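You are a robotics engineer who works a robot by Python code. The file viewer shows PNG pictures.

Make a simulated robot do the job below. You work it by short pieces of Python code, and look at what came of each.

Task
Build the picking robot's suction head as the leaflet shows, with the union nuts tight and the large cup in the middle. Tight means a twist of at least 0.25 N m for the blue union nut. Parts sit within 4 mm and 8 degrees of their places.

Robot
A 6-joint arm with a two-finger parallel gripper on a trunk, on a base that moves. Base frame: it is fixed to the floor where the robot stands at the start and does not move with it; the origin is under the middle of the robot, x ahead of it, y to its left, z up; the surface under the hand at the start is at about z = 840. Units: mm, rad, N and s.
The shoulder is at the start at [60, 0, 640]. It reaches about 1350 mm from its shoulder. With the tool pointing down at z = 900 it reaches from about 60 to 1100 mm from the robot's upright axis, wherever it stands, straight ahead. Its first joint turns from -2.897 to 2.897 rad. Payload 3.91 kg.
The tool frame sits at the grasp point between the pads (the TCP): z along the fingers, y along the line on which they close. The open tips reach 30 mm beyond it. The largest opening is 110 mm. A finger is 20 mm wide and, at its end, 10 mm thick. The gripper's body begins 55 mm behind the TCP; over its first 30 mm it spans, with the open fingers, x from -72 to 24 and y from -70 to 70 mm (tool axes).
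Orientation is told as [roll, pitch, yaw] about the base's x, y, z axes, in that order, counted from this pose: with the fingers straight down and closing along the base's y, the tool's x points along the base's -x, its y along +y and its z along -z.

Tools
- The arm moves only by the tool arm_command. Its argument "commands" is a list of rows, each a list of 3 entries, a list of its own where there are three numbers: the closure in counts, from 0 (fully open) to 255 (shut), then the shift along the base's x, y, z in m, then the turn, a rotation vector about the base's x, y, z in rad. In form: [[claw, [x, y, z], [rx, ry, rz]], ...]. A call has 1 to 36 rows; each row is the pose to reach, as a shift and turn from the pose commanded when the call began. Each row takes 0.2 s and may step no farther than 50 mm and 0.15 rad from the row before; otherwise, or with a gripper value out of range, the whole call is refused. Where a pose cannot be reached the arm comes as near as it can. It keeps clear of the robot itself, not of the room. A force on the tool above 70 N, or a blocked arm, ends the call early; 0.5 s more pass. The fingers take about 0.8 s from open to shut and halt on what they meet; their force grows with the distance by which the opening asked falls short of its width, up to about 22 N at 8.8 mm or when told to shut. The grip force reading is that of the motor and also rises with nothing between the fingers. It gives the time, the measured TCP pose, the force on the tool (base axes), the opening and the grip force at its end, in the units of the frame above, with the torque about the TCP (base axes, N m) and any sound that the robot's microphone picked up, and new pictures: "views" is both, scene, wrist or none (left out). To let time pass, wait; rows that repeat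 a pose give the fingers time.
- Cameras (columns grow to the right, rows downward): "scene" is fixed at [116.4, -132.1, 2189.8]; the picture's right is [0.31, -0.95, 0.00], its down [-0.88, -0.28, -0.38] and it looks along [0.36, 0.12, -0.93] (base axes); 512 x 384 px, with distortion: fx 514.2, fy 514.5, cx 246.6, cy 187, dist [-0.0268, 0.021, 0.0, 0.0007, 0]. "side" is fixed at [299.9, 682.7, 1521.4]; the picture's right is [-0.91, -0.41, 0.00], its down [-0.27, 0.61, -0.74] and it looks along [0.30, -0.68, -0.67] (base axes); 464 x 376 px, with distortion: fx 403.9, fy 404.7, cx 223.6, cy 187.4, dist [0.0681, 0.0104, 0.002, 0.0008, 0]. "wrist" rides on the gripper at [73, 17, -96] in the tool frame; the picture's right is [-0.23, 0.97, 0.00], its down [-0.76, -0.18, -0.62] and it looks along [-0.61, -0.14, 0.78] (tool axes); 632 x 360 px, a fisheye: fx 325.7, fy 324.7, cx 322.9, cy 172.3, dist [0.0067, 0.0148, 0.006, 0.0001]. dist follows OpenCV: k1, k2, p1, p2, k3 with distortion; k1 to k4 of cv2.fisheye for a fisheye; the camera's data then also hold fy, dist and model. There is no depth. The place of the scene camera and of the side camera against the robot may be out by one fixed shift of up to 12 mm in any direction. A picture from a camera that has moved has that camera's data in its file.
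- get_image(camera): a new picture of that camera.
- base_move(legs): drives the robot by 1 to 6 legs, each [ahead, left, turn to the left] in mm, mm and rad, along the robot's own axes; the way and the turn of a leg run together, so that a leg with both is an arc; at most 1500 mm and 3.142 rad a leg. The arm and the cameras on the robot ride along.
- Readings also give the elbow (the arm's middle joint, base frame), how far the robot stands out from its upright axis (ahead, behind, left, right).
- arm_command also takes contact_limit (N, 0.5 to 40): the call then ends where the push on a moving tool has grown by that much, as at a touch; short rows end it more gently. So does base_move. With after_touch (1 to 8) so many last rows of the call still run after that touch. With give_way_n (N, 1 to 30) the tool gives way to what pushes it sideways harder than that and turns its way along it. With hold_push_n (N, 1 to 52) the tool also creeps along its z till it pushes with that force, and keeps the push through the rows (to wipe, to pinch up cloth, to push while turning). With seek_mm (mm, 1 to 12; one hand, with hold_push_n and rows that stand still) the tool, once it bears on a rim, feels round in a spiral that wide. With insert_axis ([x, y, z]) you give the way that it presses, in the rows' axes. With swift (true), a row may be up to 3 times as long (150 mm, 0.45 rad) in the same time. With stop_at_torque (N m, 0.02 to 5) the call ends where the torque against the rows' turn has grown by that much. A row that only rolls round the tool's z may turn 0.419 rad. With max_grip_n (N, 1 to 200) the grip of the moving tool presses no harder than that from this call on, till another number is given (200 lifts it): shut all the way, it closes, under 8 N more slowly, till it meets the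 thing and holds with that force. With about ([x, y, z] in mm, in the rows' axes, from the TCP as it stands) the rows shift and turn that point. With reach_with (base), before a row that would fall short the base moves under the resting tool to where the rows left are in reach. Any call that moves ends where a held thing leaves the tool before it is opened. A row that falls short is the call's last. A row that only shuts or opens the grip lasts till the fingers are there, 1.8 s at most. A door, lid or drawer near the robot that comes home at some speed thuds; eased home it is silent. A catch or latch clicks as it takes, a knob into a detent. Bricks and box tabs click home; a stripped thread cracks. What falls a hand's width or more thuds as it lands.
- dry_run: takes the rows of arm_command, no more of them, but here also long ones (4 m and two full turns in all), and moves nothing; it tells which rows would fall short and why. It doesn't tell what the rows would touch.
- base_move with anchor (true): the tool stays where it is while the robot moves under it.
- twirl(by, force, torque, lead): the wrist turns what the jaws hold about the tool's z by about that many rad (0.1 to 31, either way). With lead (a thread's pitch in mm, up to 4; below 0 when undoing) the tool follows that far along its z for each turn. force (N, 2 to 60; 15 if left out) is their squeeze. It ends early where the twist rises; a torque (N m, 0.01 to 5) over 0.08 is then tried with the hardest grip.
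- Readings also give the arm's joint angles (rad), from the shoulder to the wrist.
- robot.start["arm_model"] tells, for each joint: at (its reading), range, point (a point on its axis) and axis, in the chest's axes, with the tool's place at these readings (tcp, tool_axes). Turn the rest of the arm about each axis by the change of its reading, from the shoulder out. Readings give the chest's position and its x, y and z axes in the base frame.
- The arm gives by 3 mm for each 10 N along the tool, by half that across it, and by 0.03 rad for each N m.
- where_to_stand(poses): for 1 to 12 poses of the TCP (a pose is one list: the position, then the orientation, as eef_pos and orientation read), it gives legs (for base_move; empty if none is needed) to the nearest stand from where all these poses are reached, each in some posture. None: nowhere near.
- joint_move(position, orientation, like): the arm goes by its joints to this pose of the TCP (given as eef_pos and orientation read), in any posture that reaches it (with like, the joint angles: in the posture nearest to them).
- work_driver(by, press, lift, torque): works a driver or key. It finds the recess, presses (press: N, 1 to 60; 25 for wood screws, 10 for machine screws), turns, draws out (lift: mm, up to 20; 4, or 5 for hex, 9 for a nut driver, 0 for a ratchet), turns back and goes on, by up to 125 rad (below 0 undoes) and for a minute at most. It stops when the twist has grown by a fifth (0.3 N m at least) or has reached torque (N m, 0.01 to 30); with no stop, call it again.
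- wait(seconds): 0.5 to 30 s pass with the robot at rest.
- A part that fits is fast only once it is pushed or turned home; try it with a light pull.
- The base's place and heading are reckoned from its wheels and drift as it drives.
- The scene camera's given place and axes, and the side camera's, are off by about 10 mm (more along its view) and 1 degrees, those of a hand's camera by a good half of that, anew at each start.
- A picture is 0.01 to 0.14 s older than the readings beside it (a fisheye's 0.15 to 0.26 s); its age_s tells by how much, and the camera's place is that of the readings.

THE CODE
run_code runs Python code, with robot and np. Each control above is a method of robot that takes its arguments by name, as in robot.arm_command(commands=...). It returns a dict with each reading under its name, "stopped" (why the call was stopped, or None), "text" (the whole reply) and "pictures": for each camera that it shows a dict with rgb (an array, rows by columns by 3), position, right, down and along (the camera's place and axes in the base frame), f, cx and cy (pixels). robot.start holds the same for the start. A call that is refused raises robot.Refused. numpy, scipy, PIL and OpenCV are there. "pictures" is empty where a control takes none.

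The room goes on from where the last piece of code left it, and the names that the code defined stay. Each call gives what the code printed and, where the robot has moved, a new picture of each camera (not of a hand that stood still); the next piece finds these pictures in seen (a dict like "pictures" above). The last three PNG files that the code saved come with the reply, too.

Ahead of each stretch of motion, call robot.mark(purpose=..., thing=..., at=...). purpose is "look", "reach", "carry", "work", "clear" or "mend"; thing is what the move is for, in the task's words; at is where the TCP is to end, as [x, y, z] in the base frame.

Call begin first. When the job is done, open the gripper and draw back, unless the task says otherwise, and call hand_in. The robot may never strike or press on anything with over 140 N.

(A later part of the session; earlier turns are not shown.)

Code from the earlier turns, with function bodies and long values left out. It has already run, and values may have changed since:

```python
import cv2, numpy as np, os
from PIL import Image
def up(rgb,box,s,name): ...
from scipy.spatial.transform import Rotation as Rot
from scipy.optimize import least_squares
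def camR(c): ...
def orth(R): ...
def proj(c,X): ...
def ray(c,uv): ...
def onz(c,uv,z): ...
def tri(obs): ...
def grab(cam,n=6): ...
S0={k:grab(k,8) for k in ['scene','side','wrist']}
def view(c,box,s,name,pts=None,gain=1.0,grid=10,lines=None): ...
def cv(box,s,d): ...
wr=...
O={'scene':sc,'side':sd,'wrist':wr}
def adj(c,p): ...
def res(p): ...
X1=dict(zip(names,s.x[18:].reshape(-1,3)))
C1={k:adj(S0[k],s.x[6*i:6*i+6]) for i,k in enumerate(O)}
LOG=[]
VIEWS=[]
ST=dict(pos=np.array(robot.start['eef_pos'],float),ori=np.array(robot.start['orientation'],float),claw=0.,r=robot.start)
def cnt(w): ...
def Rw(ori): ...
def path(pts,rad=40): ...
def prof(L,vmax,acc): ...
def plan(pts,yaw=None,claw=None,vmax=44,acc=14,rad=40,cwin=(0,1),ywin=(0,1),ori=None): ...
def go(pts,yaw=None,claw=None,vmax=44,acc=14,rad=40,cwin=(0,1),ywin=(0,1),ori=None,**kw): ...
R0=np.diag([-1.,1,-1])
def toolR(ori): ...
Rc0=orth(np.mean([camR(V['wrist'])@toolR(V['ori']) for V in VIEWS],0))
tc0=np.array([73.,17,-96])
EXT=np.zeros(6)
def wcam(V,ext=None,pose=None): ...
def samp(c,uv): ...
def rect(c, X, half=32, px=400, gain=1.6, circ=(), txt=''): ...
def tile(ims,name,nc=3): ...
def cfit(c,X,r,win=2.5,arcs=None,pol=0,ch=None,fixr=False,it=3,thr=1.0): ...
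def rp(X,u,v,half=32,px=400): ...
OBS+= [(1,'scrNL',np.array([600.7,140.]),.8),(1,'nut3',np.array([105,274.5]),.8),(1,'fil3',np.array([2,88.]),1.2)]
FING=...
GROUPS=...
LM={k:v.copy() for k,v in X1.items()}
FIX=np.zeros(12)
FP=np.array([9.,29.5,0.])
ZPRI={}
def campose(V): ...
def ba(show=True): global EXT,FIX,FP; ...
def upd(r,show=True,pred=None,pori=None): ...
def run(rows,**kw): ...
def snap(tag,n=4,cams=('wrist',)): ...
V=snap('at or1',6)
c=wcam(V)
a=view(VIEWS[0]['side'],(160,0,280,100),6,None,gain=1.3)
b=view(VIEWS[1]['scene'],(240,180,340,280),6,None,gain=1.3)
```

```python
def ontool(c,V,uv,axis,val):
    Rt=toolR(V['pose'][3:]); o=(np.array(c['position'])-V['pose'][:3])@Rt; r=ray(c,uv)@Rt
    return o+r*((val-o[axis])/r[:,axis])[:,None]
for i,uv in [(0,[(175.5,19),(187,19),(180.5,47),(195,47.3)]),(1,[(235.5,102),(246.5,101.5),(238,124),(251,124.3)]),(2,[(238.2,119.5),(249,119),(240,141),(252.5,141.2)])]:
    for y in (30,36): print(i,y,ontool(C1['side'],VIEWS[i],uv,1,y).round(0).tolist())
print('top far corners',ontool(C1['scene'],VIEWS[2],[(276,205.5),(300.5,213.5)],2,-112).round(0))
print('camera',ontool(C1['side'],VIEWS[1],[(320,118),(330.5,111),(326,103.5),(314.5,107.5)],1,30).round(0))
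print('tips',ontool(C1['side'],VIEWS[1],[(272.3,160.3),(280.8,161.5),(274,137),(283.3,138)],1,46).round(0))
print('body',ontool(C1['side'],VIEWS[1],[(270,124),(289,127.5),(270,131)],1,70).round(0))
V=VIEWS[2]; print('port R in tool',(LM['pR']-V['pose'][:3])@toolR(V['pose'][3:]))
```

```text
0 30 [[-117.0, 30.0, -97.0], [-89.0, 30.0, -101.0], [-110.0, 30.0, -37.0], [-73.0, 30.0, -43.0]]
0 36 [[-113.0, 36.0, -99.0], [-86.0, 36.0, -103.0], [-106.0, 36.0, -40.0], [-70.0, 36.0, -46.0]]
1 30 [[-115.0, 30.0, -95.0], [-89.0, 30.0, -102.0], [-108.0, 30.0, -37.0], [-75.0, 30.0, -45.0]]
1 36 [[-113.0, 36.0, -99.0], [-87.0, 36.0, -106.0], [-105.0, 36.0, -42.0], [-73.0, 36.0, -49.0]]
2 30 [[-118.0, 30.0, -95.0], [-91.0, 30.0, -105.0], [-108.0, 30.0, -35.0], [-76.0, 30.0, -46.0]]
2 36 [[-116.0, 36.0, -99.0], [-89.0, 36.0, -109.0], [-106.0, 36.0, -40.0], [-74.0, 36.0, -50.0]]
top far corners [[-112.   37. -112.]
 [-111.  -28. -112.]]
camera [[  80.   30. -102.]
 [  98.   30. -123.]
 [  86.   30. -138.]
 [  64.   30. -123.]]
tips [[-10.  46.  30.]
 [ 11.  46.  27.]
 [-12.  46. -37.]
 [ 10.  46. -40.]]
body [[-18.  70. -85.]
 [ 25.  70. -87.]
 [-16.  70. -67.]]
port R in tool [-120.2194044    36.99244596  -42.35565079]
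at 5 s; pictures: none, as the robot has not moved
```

```python
LM['lfTL']=tri([(C1['scene'],cv((220,55),6,{'a':(220,75)})['a']),(C1['side'],cv((70,20),6,{'a':(62,340)})['a'])])[0]
LM['spr3']=onz(C1['scene'],cv((240,180),6,{'a':(901,722)})['a'],879)[0]
print(LM['lfTL'],LM['spr3'], onz(C1['side'],cv((50,150),5,{'a':(215,76)})['a'],842))
TZ=840.5
def boxpts(x0,x1,y0,y1,z0,z1,d=6):
    g=[np.linspace(a,b,max(2,int(np.ceil((b-a)/d))+1)) for a,b in((x0,x1),(y0,y1),(z0,z1))]
    G=np.stack(np.meshgrid(*g,indexing='ij'),-1); m=np.ones(G.shape[:3],bool); m[1:-1,1:-1,1:-1]=False; return G[m]
HAND={'body':np.vstack([boxpts(-24,24,-70,70,-100,-55),boxpts(-60,-24,-30,30,-100,-55)]),'box':np.vstack([boxpts(-118,-90,-36,36,-110,-36),boxpts(-90,-68,-36,36,-110,-41),boxpts(-105,0,-15,15,-152,-110)]),'cam':boxpts(58,100,-2,36,-140,-92),'wrist':boxpts(-45,45,-50,50,-260,-100,10)}
def fingers(w):
    h=w/2; a=np.vstack([boxpts(-10,10,h,h+10,8,30,3),boxpts(-10,10,h,h+16,-40,8,4),boxpts(-12,12,h,h+18,-55,-40,5)]); return np.vstack([a,a*[1,-1,1]])
DIM=dict(nut=(23,35.5),ste=(8.2,84),fil=(10.2,27),cup=(22,37),blk=(17.7,10.5),spr=(14,40))
OBJ={}
def setobj():
    for n,X in LM.items():
        if n in GONE: OBJ.pop(n,None); OBJ.pop(n+'f',None); continue
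        if n[:3] in DIM:
            r,h=DIM[n[:3]]; OBJ[n]=(X[0],X[1],29 if n=='cupL' else r,TZ,TZ+h)
            if n[:3]=='ste': OBJ[n+'f']=(X[0],X[1],16.5,TZ,TZ+13)
        if n[:2]=='or': OBJ[n]=(X[0],X[1],24.6,TZ,TZ+5)
        if n in('pL','pM','pR'): OBJ[n]=(X[0],X[1],16.5,904,X[2])
GONE=set(); setobj()
def dbox(P,c,R,h):
    q=np.abs((P-c)@R)-h; return np.linalg.norm(np.maximum(q,0),axis=1)+np.minimum(q.max(1),0)
def dists(P,skip=()):
    d={}
    for n,(x,y,r,z0,z1) in OBJ.items():
        if n in skip: continue
        a=np.hypot(P[:,0]-x,P[:,1]-y)-r; b=np.maximum(z0-P[:,2],P[:,2]-z1); d[n]=(np.hypot(np.maximum(a,0),np.maximum(b,0))+np.minimum(np.maximum(a,b),0)).min()
    u=LM['pL']-LM['pR']; u[2]=0; u/=np.linalg.norm(u); R=np.c_[np.cross(u,[0,0,1]),u,[0,0,1]]; m=LM['pM']
    d['manifold']=min(dbox(P,np.r_[m[:2],888],R,[34,133,16]).min(),dbox(P,np.r_[m[:2],843],R,[58,108,9]).min(),dbox(P,np.r_[m[:2],888]+R[:,0]*48,R,[16,10,10]).min())
    a=LM['lfR']-LM['lfL']; b=LM['lfTL']-LM['lfL']; la,lb=np.linalg.norm(a),np.linalg.norm(b); R=orth(np.c_[a/la,b/lb,np.cross(a,b)/la/lb])
    d['leaflet']=dbox(P,LM['lfL']+a/2+b/2,R,[la/2,lb/2,2]).min()
    d['table']=P[:,2].min()-TZ
    for n in skip: d.pop(n,None)
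    return d
def clear(rows,skip=(),held=None,p0=None,o0=None,c0=None,lim=12,wmin=0):
    p0=ST['pos'] if p0 is None else np.array(p0,float); o0=ST['ori'] if o0 is None else o0; best={}; prev=np.r_[ST['claw'] if c0 is None else c0,np.zeros(6)]
    for i,rw in enumerate(rows):
        cur=np.r_[rw[0],rw[1],rw[2]]
        for t in(.33,.66,1):
            q=prev+(cur-prev)*t; Rt=Rot.from_rotvec(q[4:]).as_matrix()@toolR(o0); p=p0+1000*q[1:4]
            parts=dict(HAND,fing=fingers(max(wmin,110*(1-q[0]/255))))
            if held is not None: parts['held']=held
            for k,Pn in parts.items():
                for n,d in dists(p+Pn@Rt.T,skip).items():
                    if d<best.get((k,n),(1e9,))[0]: best[(k,n)]=(d,i)
        prev=cur
    L=sorted((round(float(v[0]),1),k,v[1]) for k,v in best.items() if v[0]<lim); print('clear(%d rows):'%len(rows),L); return L
def cylpts(r,z0,z1):
    a=np.linspace(0,2*np.pi,24,endpoint=False); return np.vstack([np.c_[r*np.cos(a),r*np.sin(a),np.full(24,z)] for z in np.linspace(z0,z1,max(2,int((z1-z0)/5)+1))])
# save the tilted view for calibration
V=VIEWS[2]; c=wcam(V)
for n,(u,v) in dict(or1=(203,203),blk3=(199,206),fil2=(193,206)).items(): OBS.append((2,n,proj(c,rp(LM[n],u,v))[0],.6))
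ST['pos']=np.array([481.4,-117.2,875.]); ST['ori']=np.zeros(3)
k=cnt(64); rows=[[int(k),[0,0,z/1000],[0,0,a]] for z,a in[(8,0),(18,0),(22,-.08),(22,-.2),(19,-.33),(13,-.45),(6,-.53),(1,-.55)]]
clear(rows)
```

```text
[ 897.1849971    66.93925025 1102.18473596] [ 473.17461519 -430.04277285  879.        ] [[938.15242496  60.86519122 842.        ]]
clear(8 rows): [(-12.3, ('box', 'pR'), 0), (5.5, ('fing', 'table'), 7), (7.6, ('fing', 'or1'), 7), (9.6, ('box', 'manifold'), 0)]
at 5 s; pictures: none, as the robot has not moved
```

```python
robot.mark(purpose='mend',thing='green O-ring',at=[481,-117,876])
run(rows)
V=snap('at or1 turned',6); c=wcam(V)
print(V['pose'])
view(c,(0,0,632,360),2,'a.png',gain=1.3,grid=20,pts=proj(c,list(LM.values())))
tile([rect(c,LM[n],txt=n) for n in ['or1','blk3','fil2','nut2','scrNR','fil3']],'b.png')
```

```text
t 7.2 pos [480.9, -118.0, 876.2] ori [0.001, -0.001, -0.55] F [0.4, 0.7, -0.3] T [-0.02, 0.01, -0.03] w 63.2 gf 0.0 stop None
view 3 at or1 turned
[ 480.98915922 -117.37761847  876.10581926   -0.00005115   -0.0011329    -0.54962289]
at 7 s; pictures: scene, wrist, side, a.png, b.png
```

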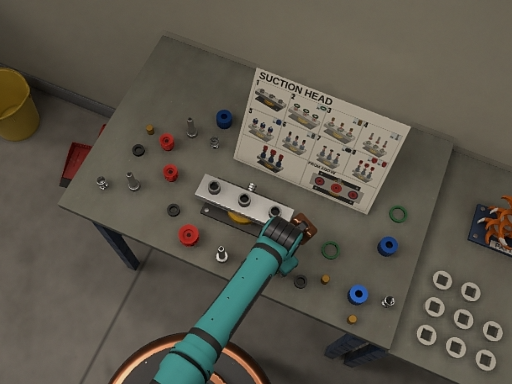

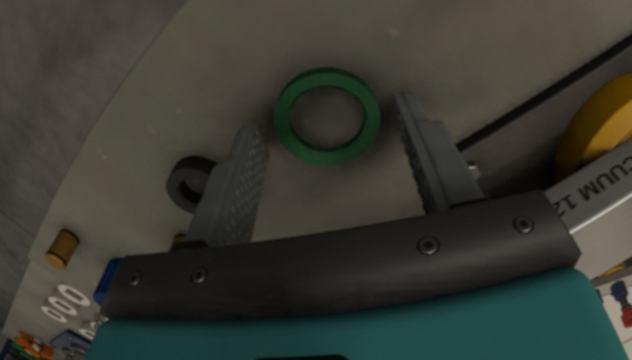

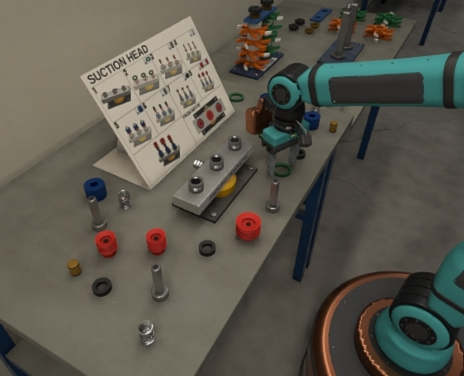

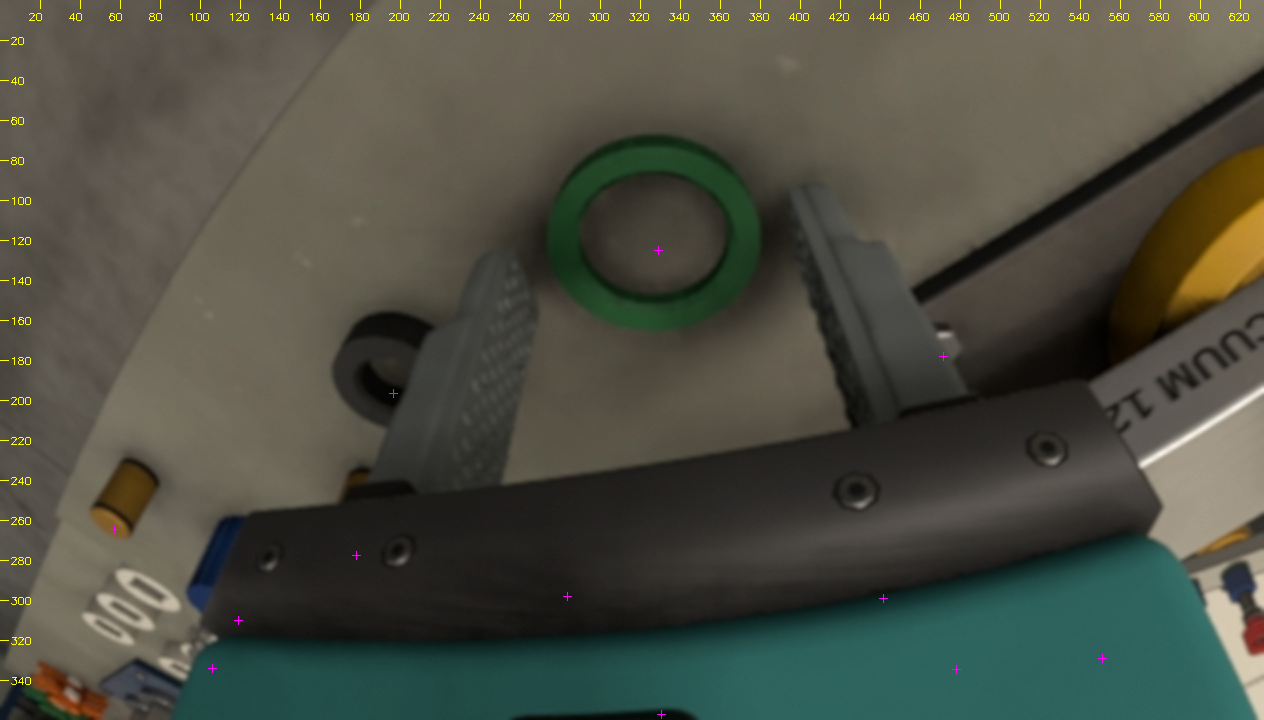

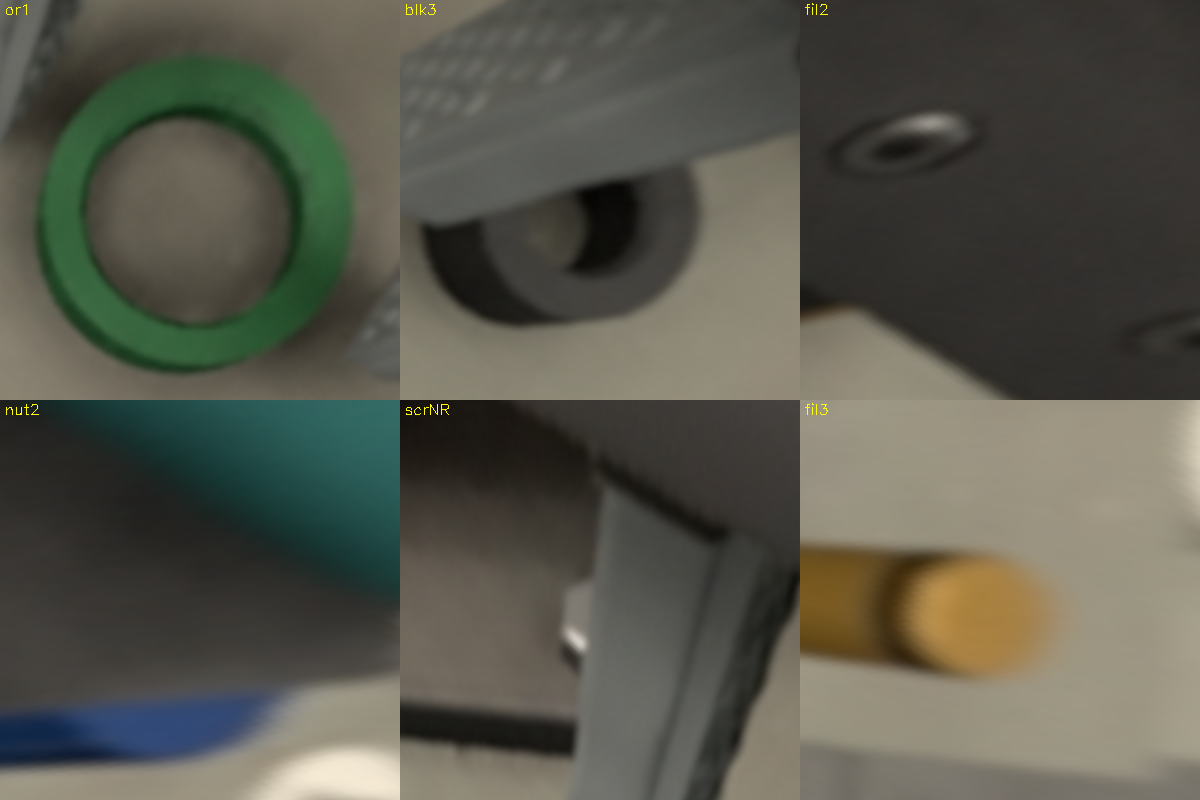

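```python
def blob(c,uv,r=7):
    u,v=int(round(uv[0])),int(round(uv[1])); g=c['f32'][v-r:v+r+1,u-r:u+r+1].sum(2); Y,X=np.mgrid[-r:r+1,-r:r+1]
    m=np.hypot(X,Y)>r-1.5; A=np.c_[X.ravel(),Y.ravel(),np.ones(X.size)]; co=np.linalg.lstsq(A[m.ravel()],g[m],rcond=None)[0]; g=g-(A@co).reshape(g.shape)
    g=np.clip(g-.3*g.max(),0,None); return np.array([u+(g*X).sum()/g.sum(),v+(g*Y).sum()/g.sum()])
for i,uv in[(1,(396,41)),(2,(425,72)),(3,(394,32))]:
    b=blob(VIEWS[i]['wrist'],uv,9); print(b,onz(wcam(VIEWS[i]),b,840)); OBS.append((i,'spkA',b,.4))
LM['spkA']=onz(wcam(VIEWS[3]),b,840)[0]
c=wcam(VIEWS[3])
for n,(u,v) in dict(blk3=(190,212),fil3=(180,215)).items(): OBS.append((3,n,proj(c,rp(LM[n],u,v))[0],.7))
def farang(c,X): d=np.array(X)-c['position']; return np.rad2deg(np.arctan2(d[1],d[0]))
OBS=[o for o in OBS if not(o[1]=='or1' and o[0] in(1,2))]
ims=[]
for i in(1,2,3):
    c=wcam(VIEWS[i]); X=LM['or1']; a=farang(c,X)
    f=cfit(c,X,24.5,arcs=[(a-95,a+95)],pol=1,ch=[1,-.6,.6])
    g=cfit(c,f['X'],f['r'],arcs=[(a+120,a+240)],pol=-1,ch=[0,1,0],fixr=True,win=1.5)
    h=cfit(c,X,17.7,arcs=[(a+85,a+275)],pol=-1,ch=[1,-.6,.6])
    print(i,f,g,h,sep='\n  ')
    OBS.append((i,'or1',f['uv'],.4)); ims.append(rect(c,X,circ=[(*f['X'][:2],f['r']),(*h['X'][:2],h['r'])]))
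tile(ims,'a.png')
ba()
```

```text
[395.82362688  41.2837227 ] [[470.87475723 -66.9975987  840.        ]]
[424.95340319  71.92798826] [[469.8983281  -67.71260685 840.        ]]
[393.67423228  31.57203019] [[469.81368838 -66.97134018 840.        ]]
1
  {'X': array([ 481.28272274, -117.11560504,  845.40117795]), 'r': np.float64(24.884287534498743), 'n': 48, 'N': 48, 'e': 0.06939270710966916, 'uv': array([320.67300565,  75.08998981])}
  {'X': array([ 481.21800278, -117.00753612,  845.40117795]), 'r': np.float64(24.884287534498743), 'n': 29, 'N': 30, 'e': 0.08658435194613467, 'uv': array([320.8173605 ,  74.95934152])}
  {'X': array([ 480.69268149, -116.87430675,  845.40117795]), 'r': np.float64(17.473840889888162), 'n': 46, 'N': 48, 'e': 0.059083480631853647, 'uv': array([320.82400533,  74.15723536])}
2
  {'X': array([ 480.82587177, -117.40799138,  845.40117795]), 'r': np.float64(24.751591642707243), 'n': 43, 'N': 48, 'e': 0.06280004695265262, 'uv': array([327.56939672, 117.61299891])}
  {'X': array([ 480.44992952, -117.41993506,  845.40117795]), 'r': np.float64(24.751591642707243), 'n': 30, 'N': 30, 'e': 0.04586220532964802, 'uv': array([327.36058633, 116.96549299])}
  {'X': array([ 479.77371222, -117.32834155,  845.40117795]), 'r': np.float64(17.334283064023886), 'n': 42, 'N': 48, 'e': 0.06791624760898074, 'uv': array([327.21674583, 115.7459019 ])}
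3
  {'X': array([ 479.7078706 , -117.0683857 ,  845.40117795]), 'r': np.float64(24.73619890120214), 'n': 40, 'N': 48, 'e': 0.0780766070979837, 'uv': array([326.29990065, 122.4071824 ])}
  {'X': array([ 479.73257642, -117.04422671,  845.40117795]), 'r': np.float64(24.73619890120214), 'n': 29, 'N': 30, 'e': 0.051562783015430824, 'uv': array([326.37462851, 122.40802345])}
  {'X': array([ 479.29312491, -116.62736669,  845.40117795]), 'r': np.float64(17.429953268809264), 'n': 41, 'N': 48, 'e': 0.0662712714144611, 'uv': array([326.34311291, 121.27648053])}
finger [[-0.8, 0.5], [-0.3, -0.1], [0.2, -0.0], [-0.0, 0.4], [0.6, -0.2], [0.4, -0.7], [-0.2, -0.0], [-0.2, 0.2]]
rms 0.43 EXT [ 1.249  -0.0892 -4.7665 -0.0013  0.0118 -0.0029] sd [0.7038 0.5644 1.1293 0.0038 0.0035 0.0022] FP [ 9.35 29.84  0.15]
v 0 [-0.7737 -0.0682  0.2625  0.0005  0.0002 -0.0008] [ 628.804 -123.824 1093.979    0.       0.001    0.   ]
v 1 [ 0.0088 -0.1739 -0.8971 -0.0005  0.0001 -0.0007] [ 483.    -114.055  935.208    0.004    0.       0.   ]
v 2 [ 0.0291  0.1625  0.0278 -0.0003 -0.     -0.0001] [ 480.176 -118.123  880.165    0.016   -0.049   -0.004]
v 3 [ 0.7145  0.1193  0.431  -0.0002 -0.      0.0024] [ 481.433 -117.212  876.587   -0.      -0.001   -0.547]
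{'blk1': [690.2, 359.9, 849.7], 'blk2': [545.3, 194.8, 849.7], 'blk3': [457.8, -198.7, 849.7], 'cupA': [730.9, 282.5, 876.7], 'cupB': [641.1, 236.9, 876.7], 'cupL': [481.0, 123.6, 875.9], 'fil1': [760.8, 348.9, 866.9], 'fil2': [481.1, -259.5, 866.9], 'fil3': [400.0, -350.2, 866.9], 'lfL': [751.1, 85.7, 845.2], 'lfR': [698.7, -328.9, 845.2], 'mFL': [655.0, 136.1, 903.1], 'mFR': [628.6, -130.0, 903.1], 'mNL': [588.6, 142.1, 903.1], 'mNR': [560.7, -121.1, 903.1], 'nut1': [860.5, 149.7, 875.2], 'nut2': [465.1, -350.1, 875.2], 'nut3': [619.2, -399.6, 875.1], 'or1': [480.7, -117.4, 844.8], 'or2': [568.3, -254.9, 844.8], 'or3': [727.6, -412.6, 844.8], 'pL': [617.6, 96.3, 928.5], 'pM': [607.9, 6.9, 928.5], 'pR': [598.3, -82.5, 928.5], 'scrNL': [571.2, 105.8, 852.6], 'scrNR': [552.0, -82.4, 852.6], 'spkA': [471.3, -66.8, 836.5], 'spr1': [555.0, 412.7, 880.1], 'spr2': [776.7, 151.7, 876.8], 'stemA': [793.4, 229.3, 923.5], 'stemB': [580.8, 327.5, 923.5], 'stemC': [458.0, 22.7, 923.5]}
at 7 s; pictures: a.png
```

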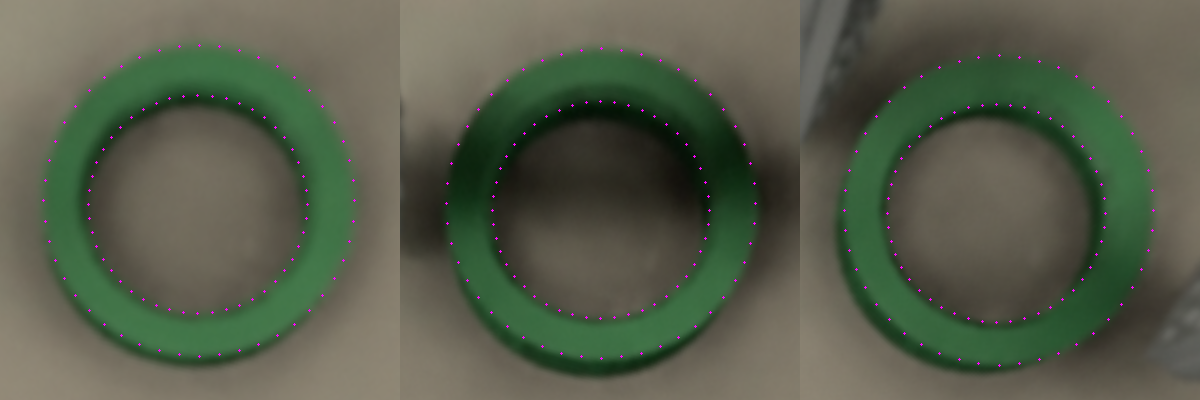

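```python
TZ=838.5; setobj()
ST['pos']=VIEWS[3]['pose'][:3].copy()
robot.mark(purpose='reach',thing='green O-ring',at=[480.5,-117.3,870])
go([[480.5,-117.3,870]],claw=cnt(58),vmax=4,acc=3,contact_limit=3)
def grip(w,**kw): return run([[int(round(cnt(w))),[0,0,0],[0,0,0]]],**kw)
if not ST['r']['stopped']: grip(40)
V=snap('grip or1',6); c=wcam(V)
view(c,(160,20,500,260),3,'a.png',gain=1.4,grid=20)
```

```text
t 8.7 pos [480.5, -116.6, 869.4] ori [-0.002, 0.002, -0.548] F [0.6, -0.7, -0.2] T [0.0, 0.01, 0.0] w 57.7 gf 0.0 stop None
t 9.3 pos [479.2, -117.9, 870.1] ori [-0.002, 0.004, -0.548] F [0.2, 1.0, 0.2] T [0.01, 0.0, -0.01] w 49.0 gf 19.2 stop None
    {'mean force': [0.03, 0.3, 0.58]}
view 4 grip or1
at 9 s; pictures: scene, wrist, side, a.png
```

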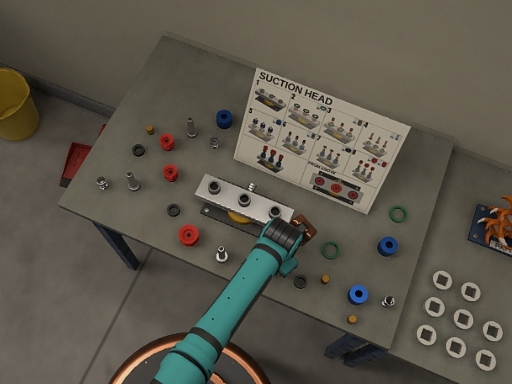

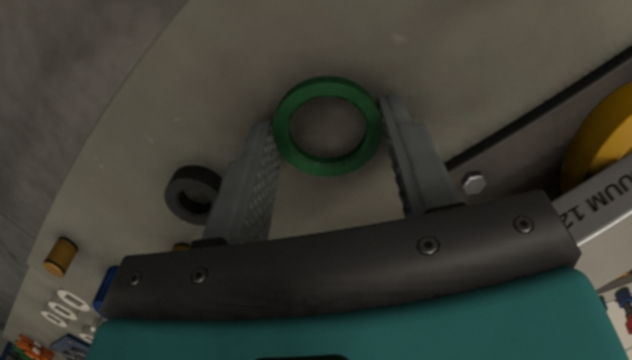

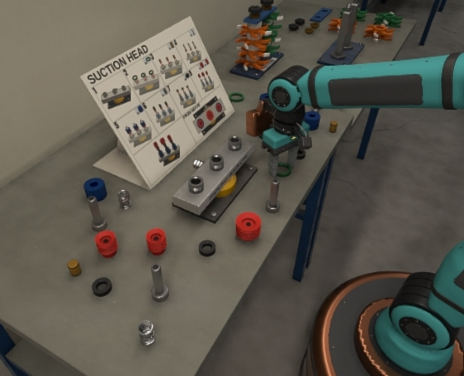

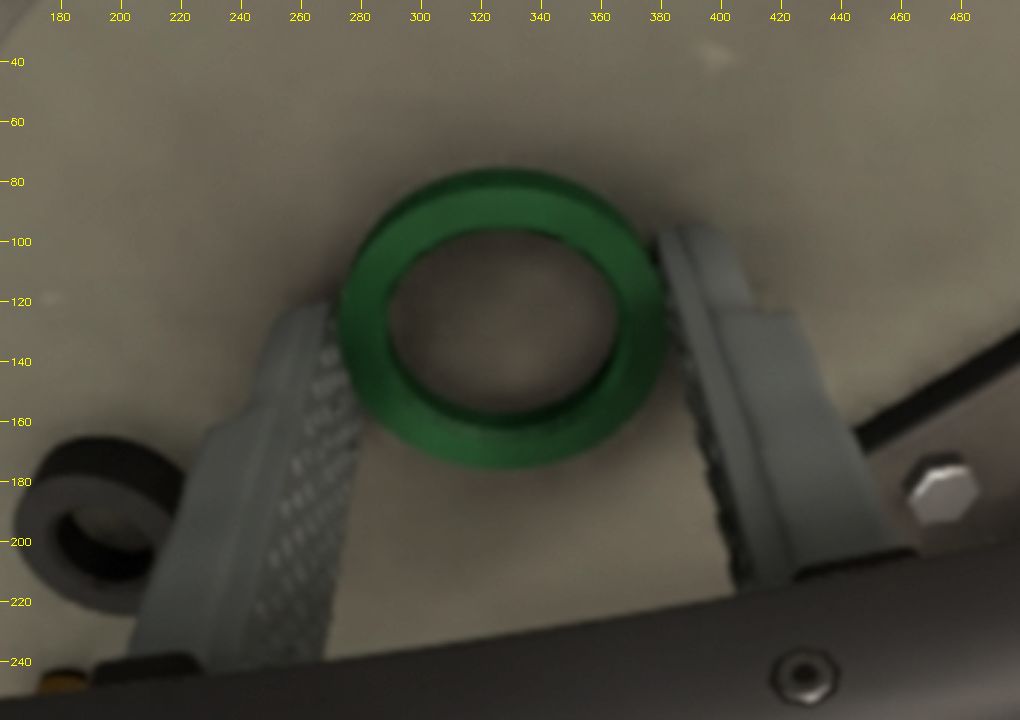

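```python
c=wcam(V); OBS.append((4,'spkA',blob(c,(398,38),9),.4)); OBS.append((4,'scrNR',np.array([473.7,184.]),.6))
GONE.add('or1'); setobj()
YM=-0.11
p=ST['pos'].copy()
rows=plan([[p[0],p[1],975],[LM['pM'][0]-20,LM['pM'][1]-20,992],[*LM['pM'][:2],982]],yaw=YM,ywin=(.2,.95))
clear(rows,held=cylpts(25,24,31),wmin=49)
robot.mark(purpose='carry',thing='green O-ring to middle port',at=[608,7,936])
run(rows)
V=snap('or1 over pM',6); c=wcam(V)
view(c,(0,0,632,360),2,'a.png',gain=1.1,grid=20,pts=proj(c,list(LM.values())))
tile([rect(c,LM[n],txt=n,gain=1.1) for n in ['pL','pM','pR']],'b.png')
```

```text
clear(10 rows): [(2.8, ('held', 'table'), 0), (3.8, ('fing', 'table'), 0), (9.8, ('box', 'manifold'), 0)]
t 11.7 pos [606.7, 6.9, 982.7] ori [0.002, 0.001, -0.115] F [-0.6, 0.3, 0.0] T [0.04, -0.01, -0.04] w 49.0 gf 19.0 stop None
view 5 or1 over pM
at 12 s; pictures: scene, wrist, side, a.png, b.png
```

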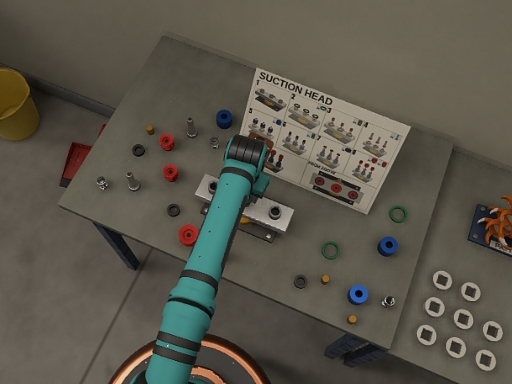

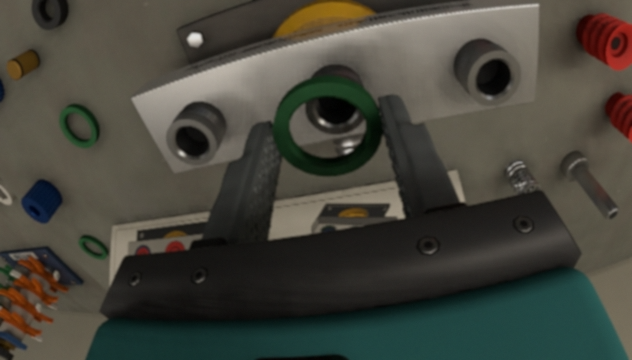

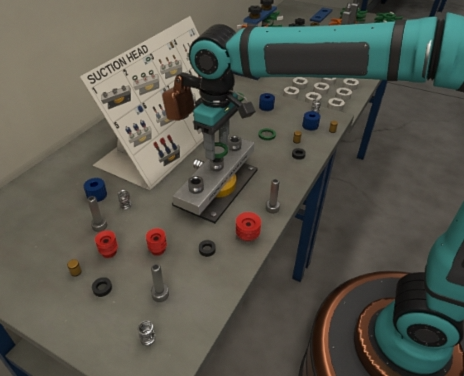

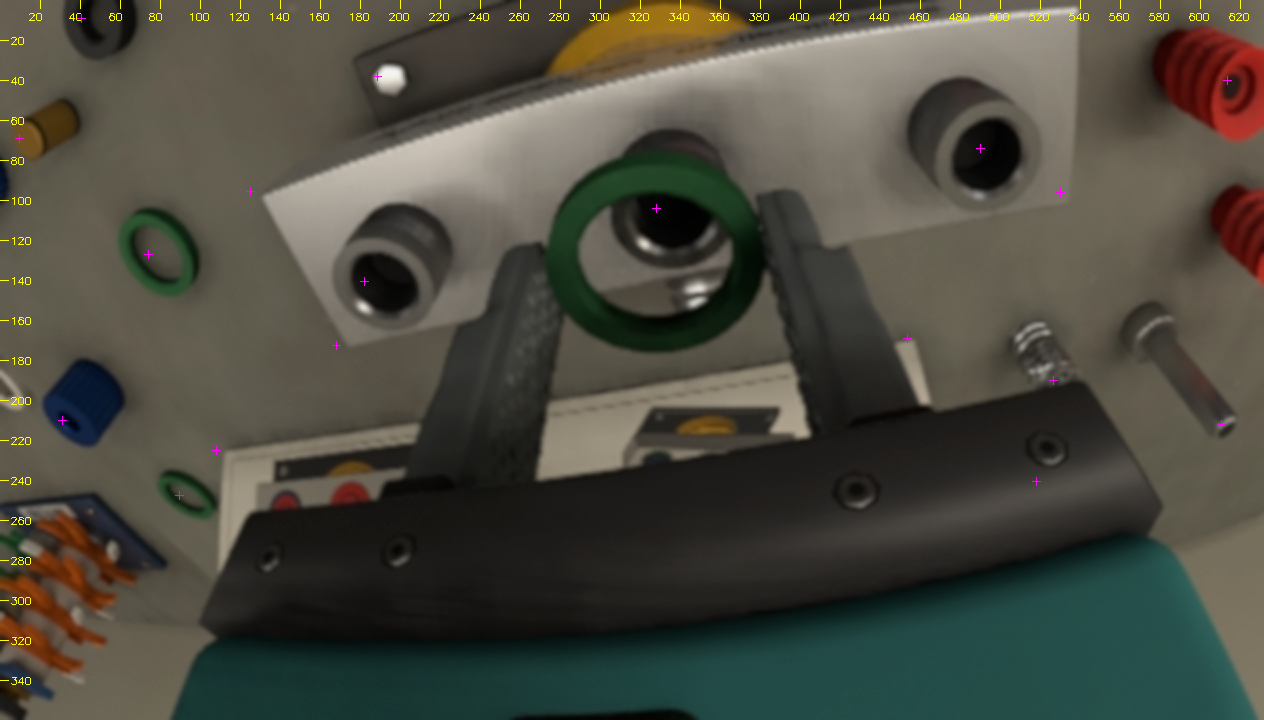

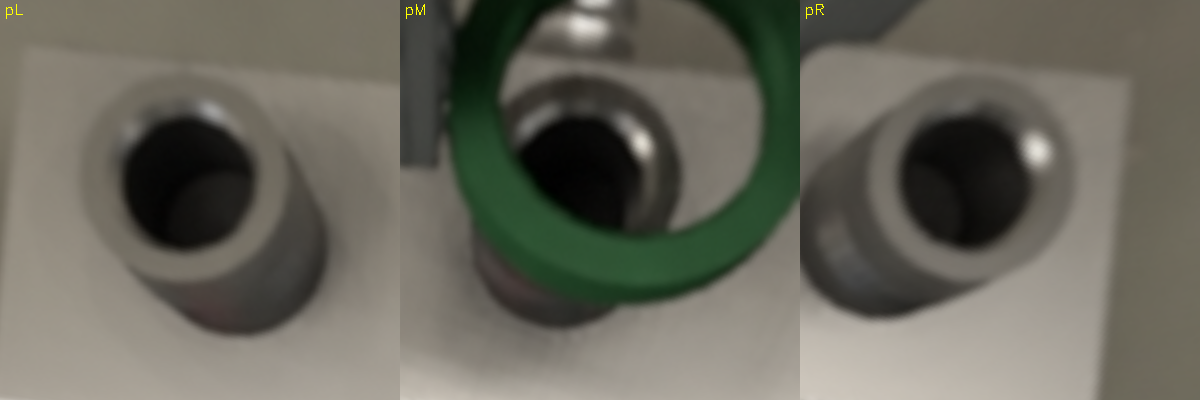

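```python
V=VIEWS[5]; c=wcam(V); ims=[]
for n,(u,v) in dict(pL=(185,177),pM=(179,176),pR=(172,177)).items():
    X=rp(LM[n],u,v); a=farang(c,X)
    f=cfit(c,X,16.6,win=1.2,arcs=[(-110,50)] if n=='pM' else None); print(n,f)
    OBS.append((5,n,f['uv'],.4 if n!='pM' else .6)); ims.append(rect(c,X,circ=[(*f['X'][:2],f['r'])],gain=1.2))
for n,uv in dict(mNR=(131.5,98.3),mFR=(173.5,172.8),mFL=(534.8,99.5),mNL=(539,4.3),scrNR=(194.5,39.3),nut3=(35,211),stemA=(613,213),cupB=(615.5,42),fil2=(15,70),lfR=(111,226),lfL=(458,170.5),or2=(78.7,126.5),or3=(93.3,247.3)).items():
    OBS.append((5,n,np.array(uv),.8))
OBS=[(o[0],o[1],o[2],.8) if isinstance(o[0],str) and o[1] in('pL','pM','pR') else o for o in OBS]
ba()
c=wcam(V)
def held_fit(V,zt,r,**kw):
    c=wcam(V,pose=np.zeros(6)); return c,cfit(c,[0,0,-zt],r,**kw)
for i in(4,5):
    ct,f=held_fit(VIEWS[i],25.3,24.75,arcs=[(-70,45)],pol=1,ch=[1,-.6,.6]); _,h=held_fit(VIEWS[i],25.3,17.4,arcs=[(80,260)],pol=-1,ch=[1,-.6,.6]); print(f,h,sep='\n')
ims+= [rect(ct,[0,0,-25.3],circ=[(*f['X'][:2],f['r']),(*h['X'][:2],h['r'])])]
ims+= [rect(c,LM[n],txt=n) for n in('or2','or3')]
tile(ims,'a.png')
```

```text
pL {'X': array([621.21649175,  98.99568791, 928.47444288]), 'r': np.float64(16.686835680768247), 'n': 84, 'N': 90, 'e': 0.07012777679866389, 'uv': array([494.69017799,  78.79975412])}
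pM {'X': array([611.58365964,  10.27090046, 928.47938895]), 'r': np.float64(16.394444489863993), 'n': 40, 'N': 40, 'e': 0.06339647004451265, 'uv': array([335.86390964, 107.66277097])}
pR {'X': array([601.81156166, -78.03367124, 928.48596759]), 'r': np.float64(16.56681778456843), 'n': 82, 'N': 90, 'e': 0.060494997662278394, 'uv': array([190.36237002, 142.54772559])}
finger [[-0.8, 0.5], [-0.2, -0.1], [0.2, -0.0], [-0.0, 0.4], [0.6, -0.1], [0.4, -0.7], [-0.2, -0.0], [-0.1, 0.2]]
rms 0.51 EXT [ 1.3264  0.2483 -4.841  -0.0009  0.0138 -0.0029] sd [0.6603 0.508  1.1241 0.0032 0.0031 0.0021] FP [ 9.36 29.88  0.2 ]
v 0 [-0.2685  0.2476  0.9145  0.0012 -0.0008 -0.0006] [ 629.309 -123.509 1094.631    0.001    0.       0.001]
v 1 [ 0.2269 -0.1299 -1.2134 -0.0002  0.0003 -0.0002] [ 483.218 -114.011  934.891    0.005    0.       0.001]
v 2 [ 0.1911  0.1036 -0.5091  0.     -0.0001 -0.    ] [ 480.338 -118.182  879.628    0.016   -0.049   -0.003]
v 3 [ 0.9782  0.1724 -0.1667  0.0002 -0.      0.0027] [ 481.697 -117.159  875.989    0.      -0.001   -0.547]
v 4 [ 0.1281  0.8341  0.4632  0.0004 -0.0001 -0.0003] [ 479.901 -117.033  870.449   -0.001    0.003   -0.549]
v 5 [-2.2204 -2.3668  0.2673 -0.0027  0.0008 -0.0009] [604.893   4.761 982.61   -0.001   0.001  -0.116]
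{'blk1': [692.1, 363.0, 848.6], 'blk2': [546.4, 196.9, 848.6], 'blk3': [458.1, -199.3, 848.6], 'cupA': [733.3, 284.9, 875.0], 'cupB': [642.6, 239.0, 875.0], 'cupL': [481.8, 125.2, 874.6], 'fil1': [763.2, 351.8, 865.7], 'fil2': [481.6, -260.6, 865.7], 'fil3': [399.9, -351.8, 865.8], 'lfL': [753.1, 87.2, 844.4], 'lfR': [699.9, -330.2, 844.4], 'mFL': [656.7, 137.8, 902.4], 'mFR': [629.2, -129.8, 902.4], 'mNL': [590.6, 144.4, 902.4], 'mNR': [562.2, -121.3, 902.5], 'nut1': [863.2, 151.3, 874.2], 'nut2': [465.4, -351.6, 874.3], 'nut3': [620.4, -401.3, 874.2], 'or1': [481.2, -117.5, 843.5], 'or2': [568.9, -255.5, 843.4], 'or3': [729.3, -414.4, 843.5], 'pL': [619.6, 97.2, 927.2], 'pM': [609.7, 7.6, 927.2], 'pR': [599.9, -81.9, 927.2], 'scrNL': [572.5, 107.1, 851.0], 'scrNR': [552.9, -82.2, 851.0], 'spkA': [471.6, -66.7, 835.6], 'spr1': [556.3, 416.2, 879.2], 'spr2': [779.2, 153.3, 875.5], 'stemA': [795.9, 231.5, 922.5], 'stemB': [582.4, 330.4, 922.5], 'stemC': [458.5, 23.6, 922.5]}
{'X': array([  1.28005679,  -0.57127651, -25.3       ]), 'r': np.float64(25.14503455916966), 'n': 29, 'N': 29, 'e': 0.056384194815876754, 'uv': array([327.17149078, 133.21202004])}
{'X': array([  0.58930822,  -0.37161576, -25.3       ]), 'r': np.float64(17.732628636075027), 'n': 41, 'N': 45, 'e': 0.06480783388772515, 'uv': array([327.24800849, 131.86773522])}
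{'X': array([  1.44991625,  -0.54674138, -25.3       ]), 'r': np.float64(24.82444673545079), 'n': 29, 'N': 29, 'e': 0.06374774093582047, 'uv': array([327.31053934, 133.50979918])}
{'X': array([  1.36080249,  -1.31832346, -25.3       ]), 'r': np.float64(17.79437304549085), 'n': 23, 'N': 45, 'e': 0.2827665024931516, 'uv': array([325.61207454, 133.6809791 ])}
at 12 s; pictures: a.png
```

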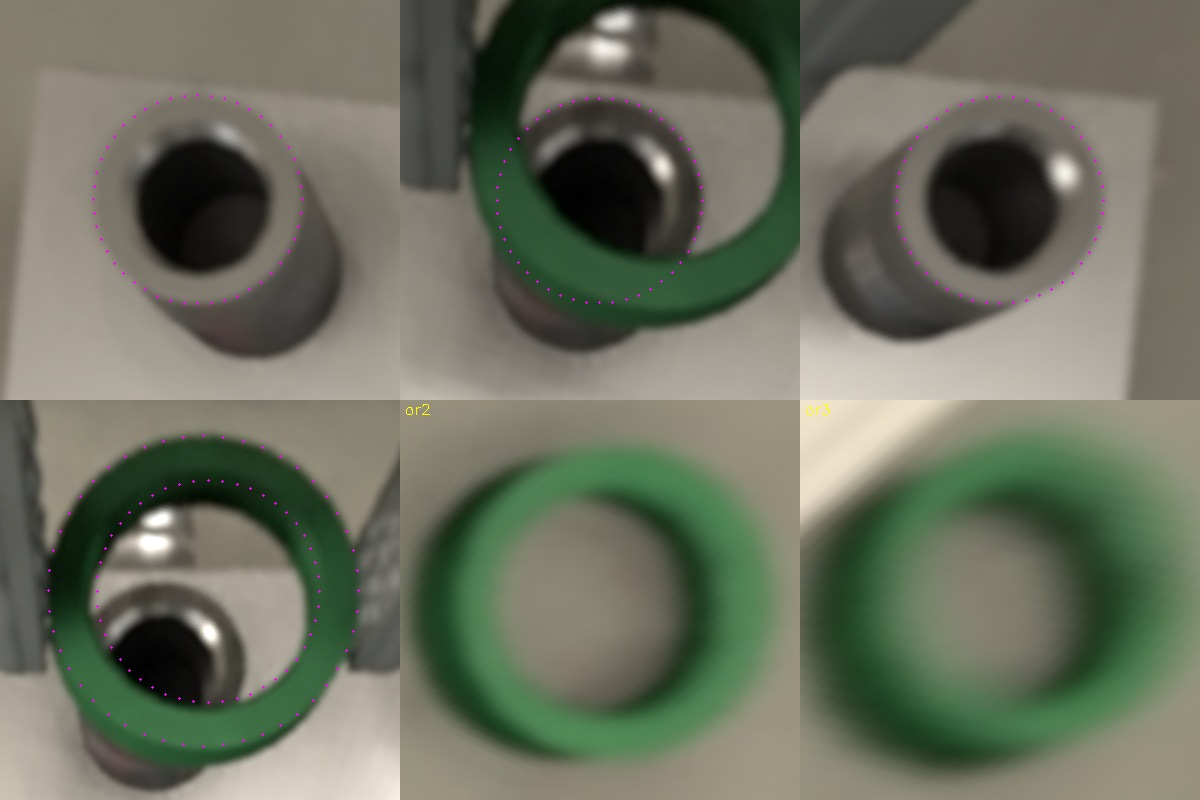

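```python
TZ=837.; setobj()
ST['pos']=VIEWS[5]['pose'][:3].copy()
def down(xy,zs,ze,lim=5,step=5,**kw):
    p=ST['pos']; d=np.array(xy)-p[:2]; n1=max(1,int(np.ceil((p[2]-zs)/5))); rows=[]
    for k in range(1,n1+1):
        f=min(1,k/max(1,n1-1)); rows.append([int(ST['claw']),[d[0]*f/1e3,d[1]*f/1e3,(zs-p[2])*k/n1/1e3],[0,0,0]])
    n2=max(1,int(np.ceil((zs-ze)/step)))
    for k in range(1,n2+1): rows.append([int(ST['claw']),[d[0]/1e3,d[1]/1e3,(zs-p[2]+(ze-zs)*k/n2)/1e3],[0,0,0]])
    rows=[[a,[float(x) for x in b],c_] for a,b,c_ in rows]
    return run(rows,contact_limit=lim,**kw)
r=down([608.3,8.3],963,935,lim=5,step=4)
V=snap('or1 down',6); c=wcam(V)
view(c,(160,20,500,260),3,'a.png',gain=1.2,grid=20)
```

```text
t 13.6 pos [610.6, 9.4, 959.8] ori [0.002, 0.001, -0.115] F [-0.6, 0.5, 0.2] T [0.01, 0.01, -0.03] w 49.0 gf 19.1 stop stopped in row 7: the force on the tool changed by as much as was asked; the commanded pose now lies on the row's line, as far along as the tool got
    {'stopped in row 7': "the force on the tool changed by as much as was asked; the commanded pose now lies on the row's line, as far along as the tool got"}
view 6 or1 down
at 14 s; pictures: scene, wrist, side, a.png
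```

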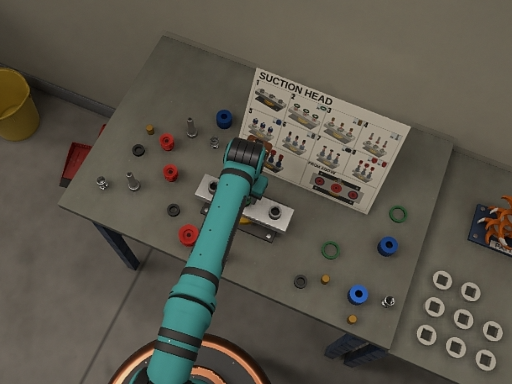

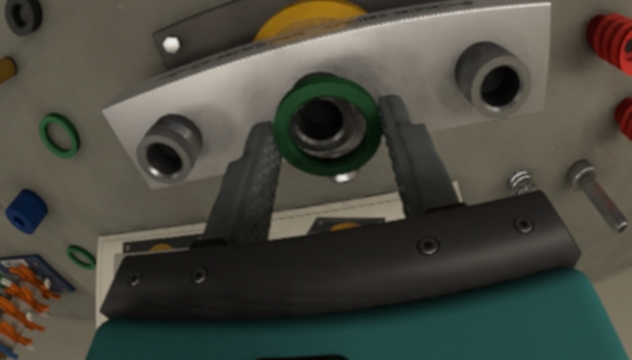

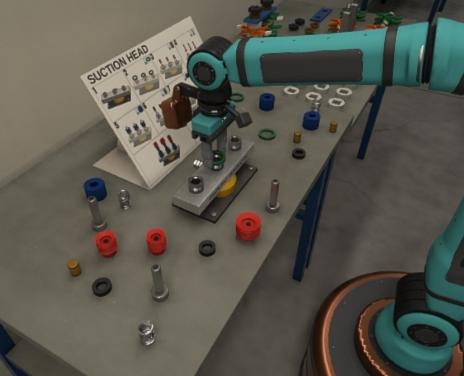

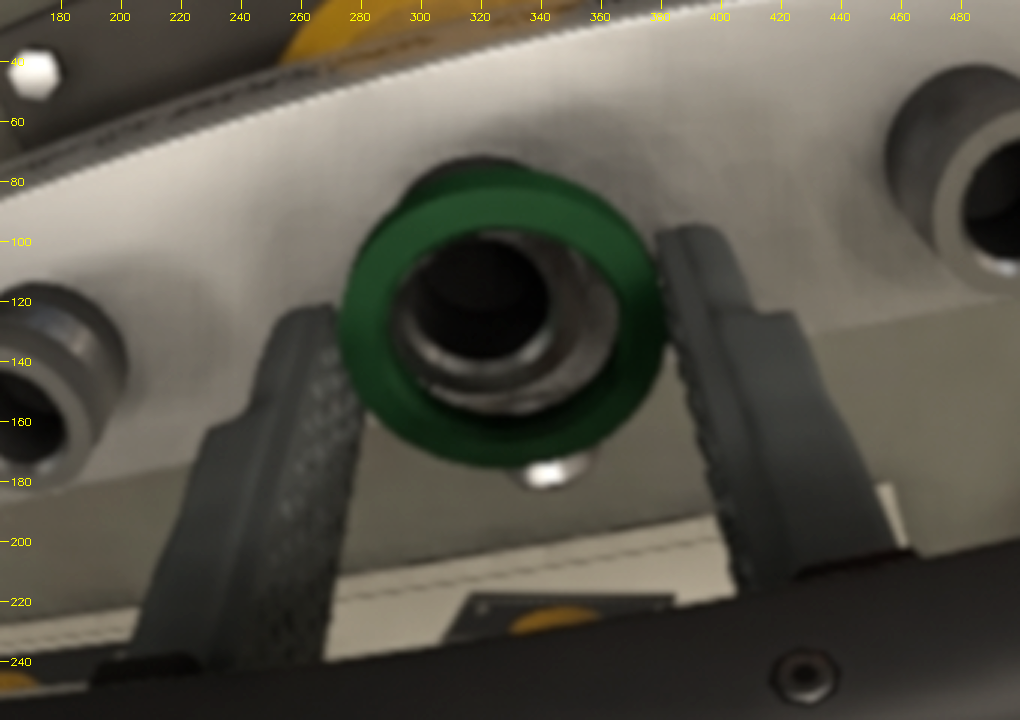

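```python
V=VIEWS[6]; c=wcam(V); ims=[]
def portfit(V,names,arcs={},win=3.5,show=True):
    c=wcam(V); out={}
    for n in names:
        f=cfit(c,LM[n],16.5,win=win,arcs=arcs.get(n),fixr=True,it=4)
        f=cfit(c,f['X'],16.5,win=1,arcs=arcs.get(n)); out[n]=f
        print(n,(f['X']-LM[n]).round(2),round(f['r'],2),f['n'],f['N'])
    return out
F=portfit(V,['pL','pR'])
tile([rect(c,LM[n],circ=[(*F[n]['X'][:2],F[n]['r'])] if n in F else [],gain=1.3,txt=n) for n in('pL','pM','pR')],'a.png')
print(V['pose'],campose(V),campose(VIEWS[5]))
for l in LOG[-2:]: print(l['joint angles'],l['elbow'],l['chest position'])
```

```text
pL [-0.49 -1.1   0.  ] 16.81 79 90
pR [-0.17 -1.45  0.  ] 16.83 79 90
[610.95633488   9.76831321 959.75717583   0.0029945    0.00052909  -0.11460149] [612.02533953  10.87325285 959.62870334   0.00398901   0.00005819  -0.11420297] [607.52718111   7.35650874 981.98632996   0.00201216  -0.00027861  -0.11454869]
[-0.01, -0.084, 0.0, 1.822, 0.002, 1.4, 0.126] [56.0, 2.6, 1233.9] [62.3, -0.0, 639.8]
[-0.017, -0.073, 0.0, 1.852, 0.002, 1.36, 0.131] [65.3, -1.2, 1232.8] [62.3, 0.1, 639.8]
at 14 s; pictures: a.png
```

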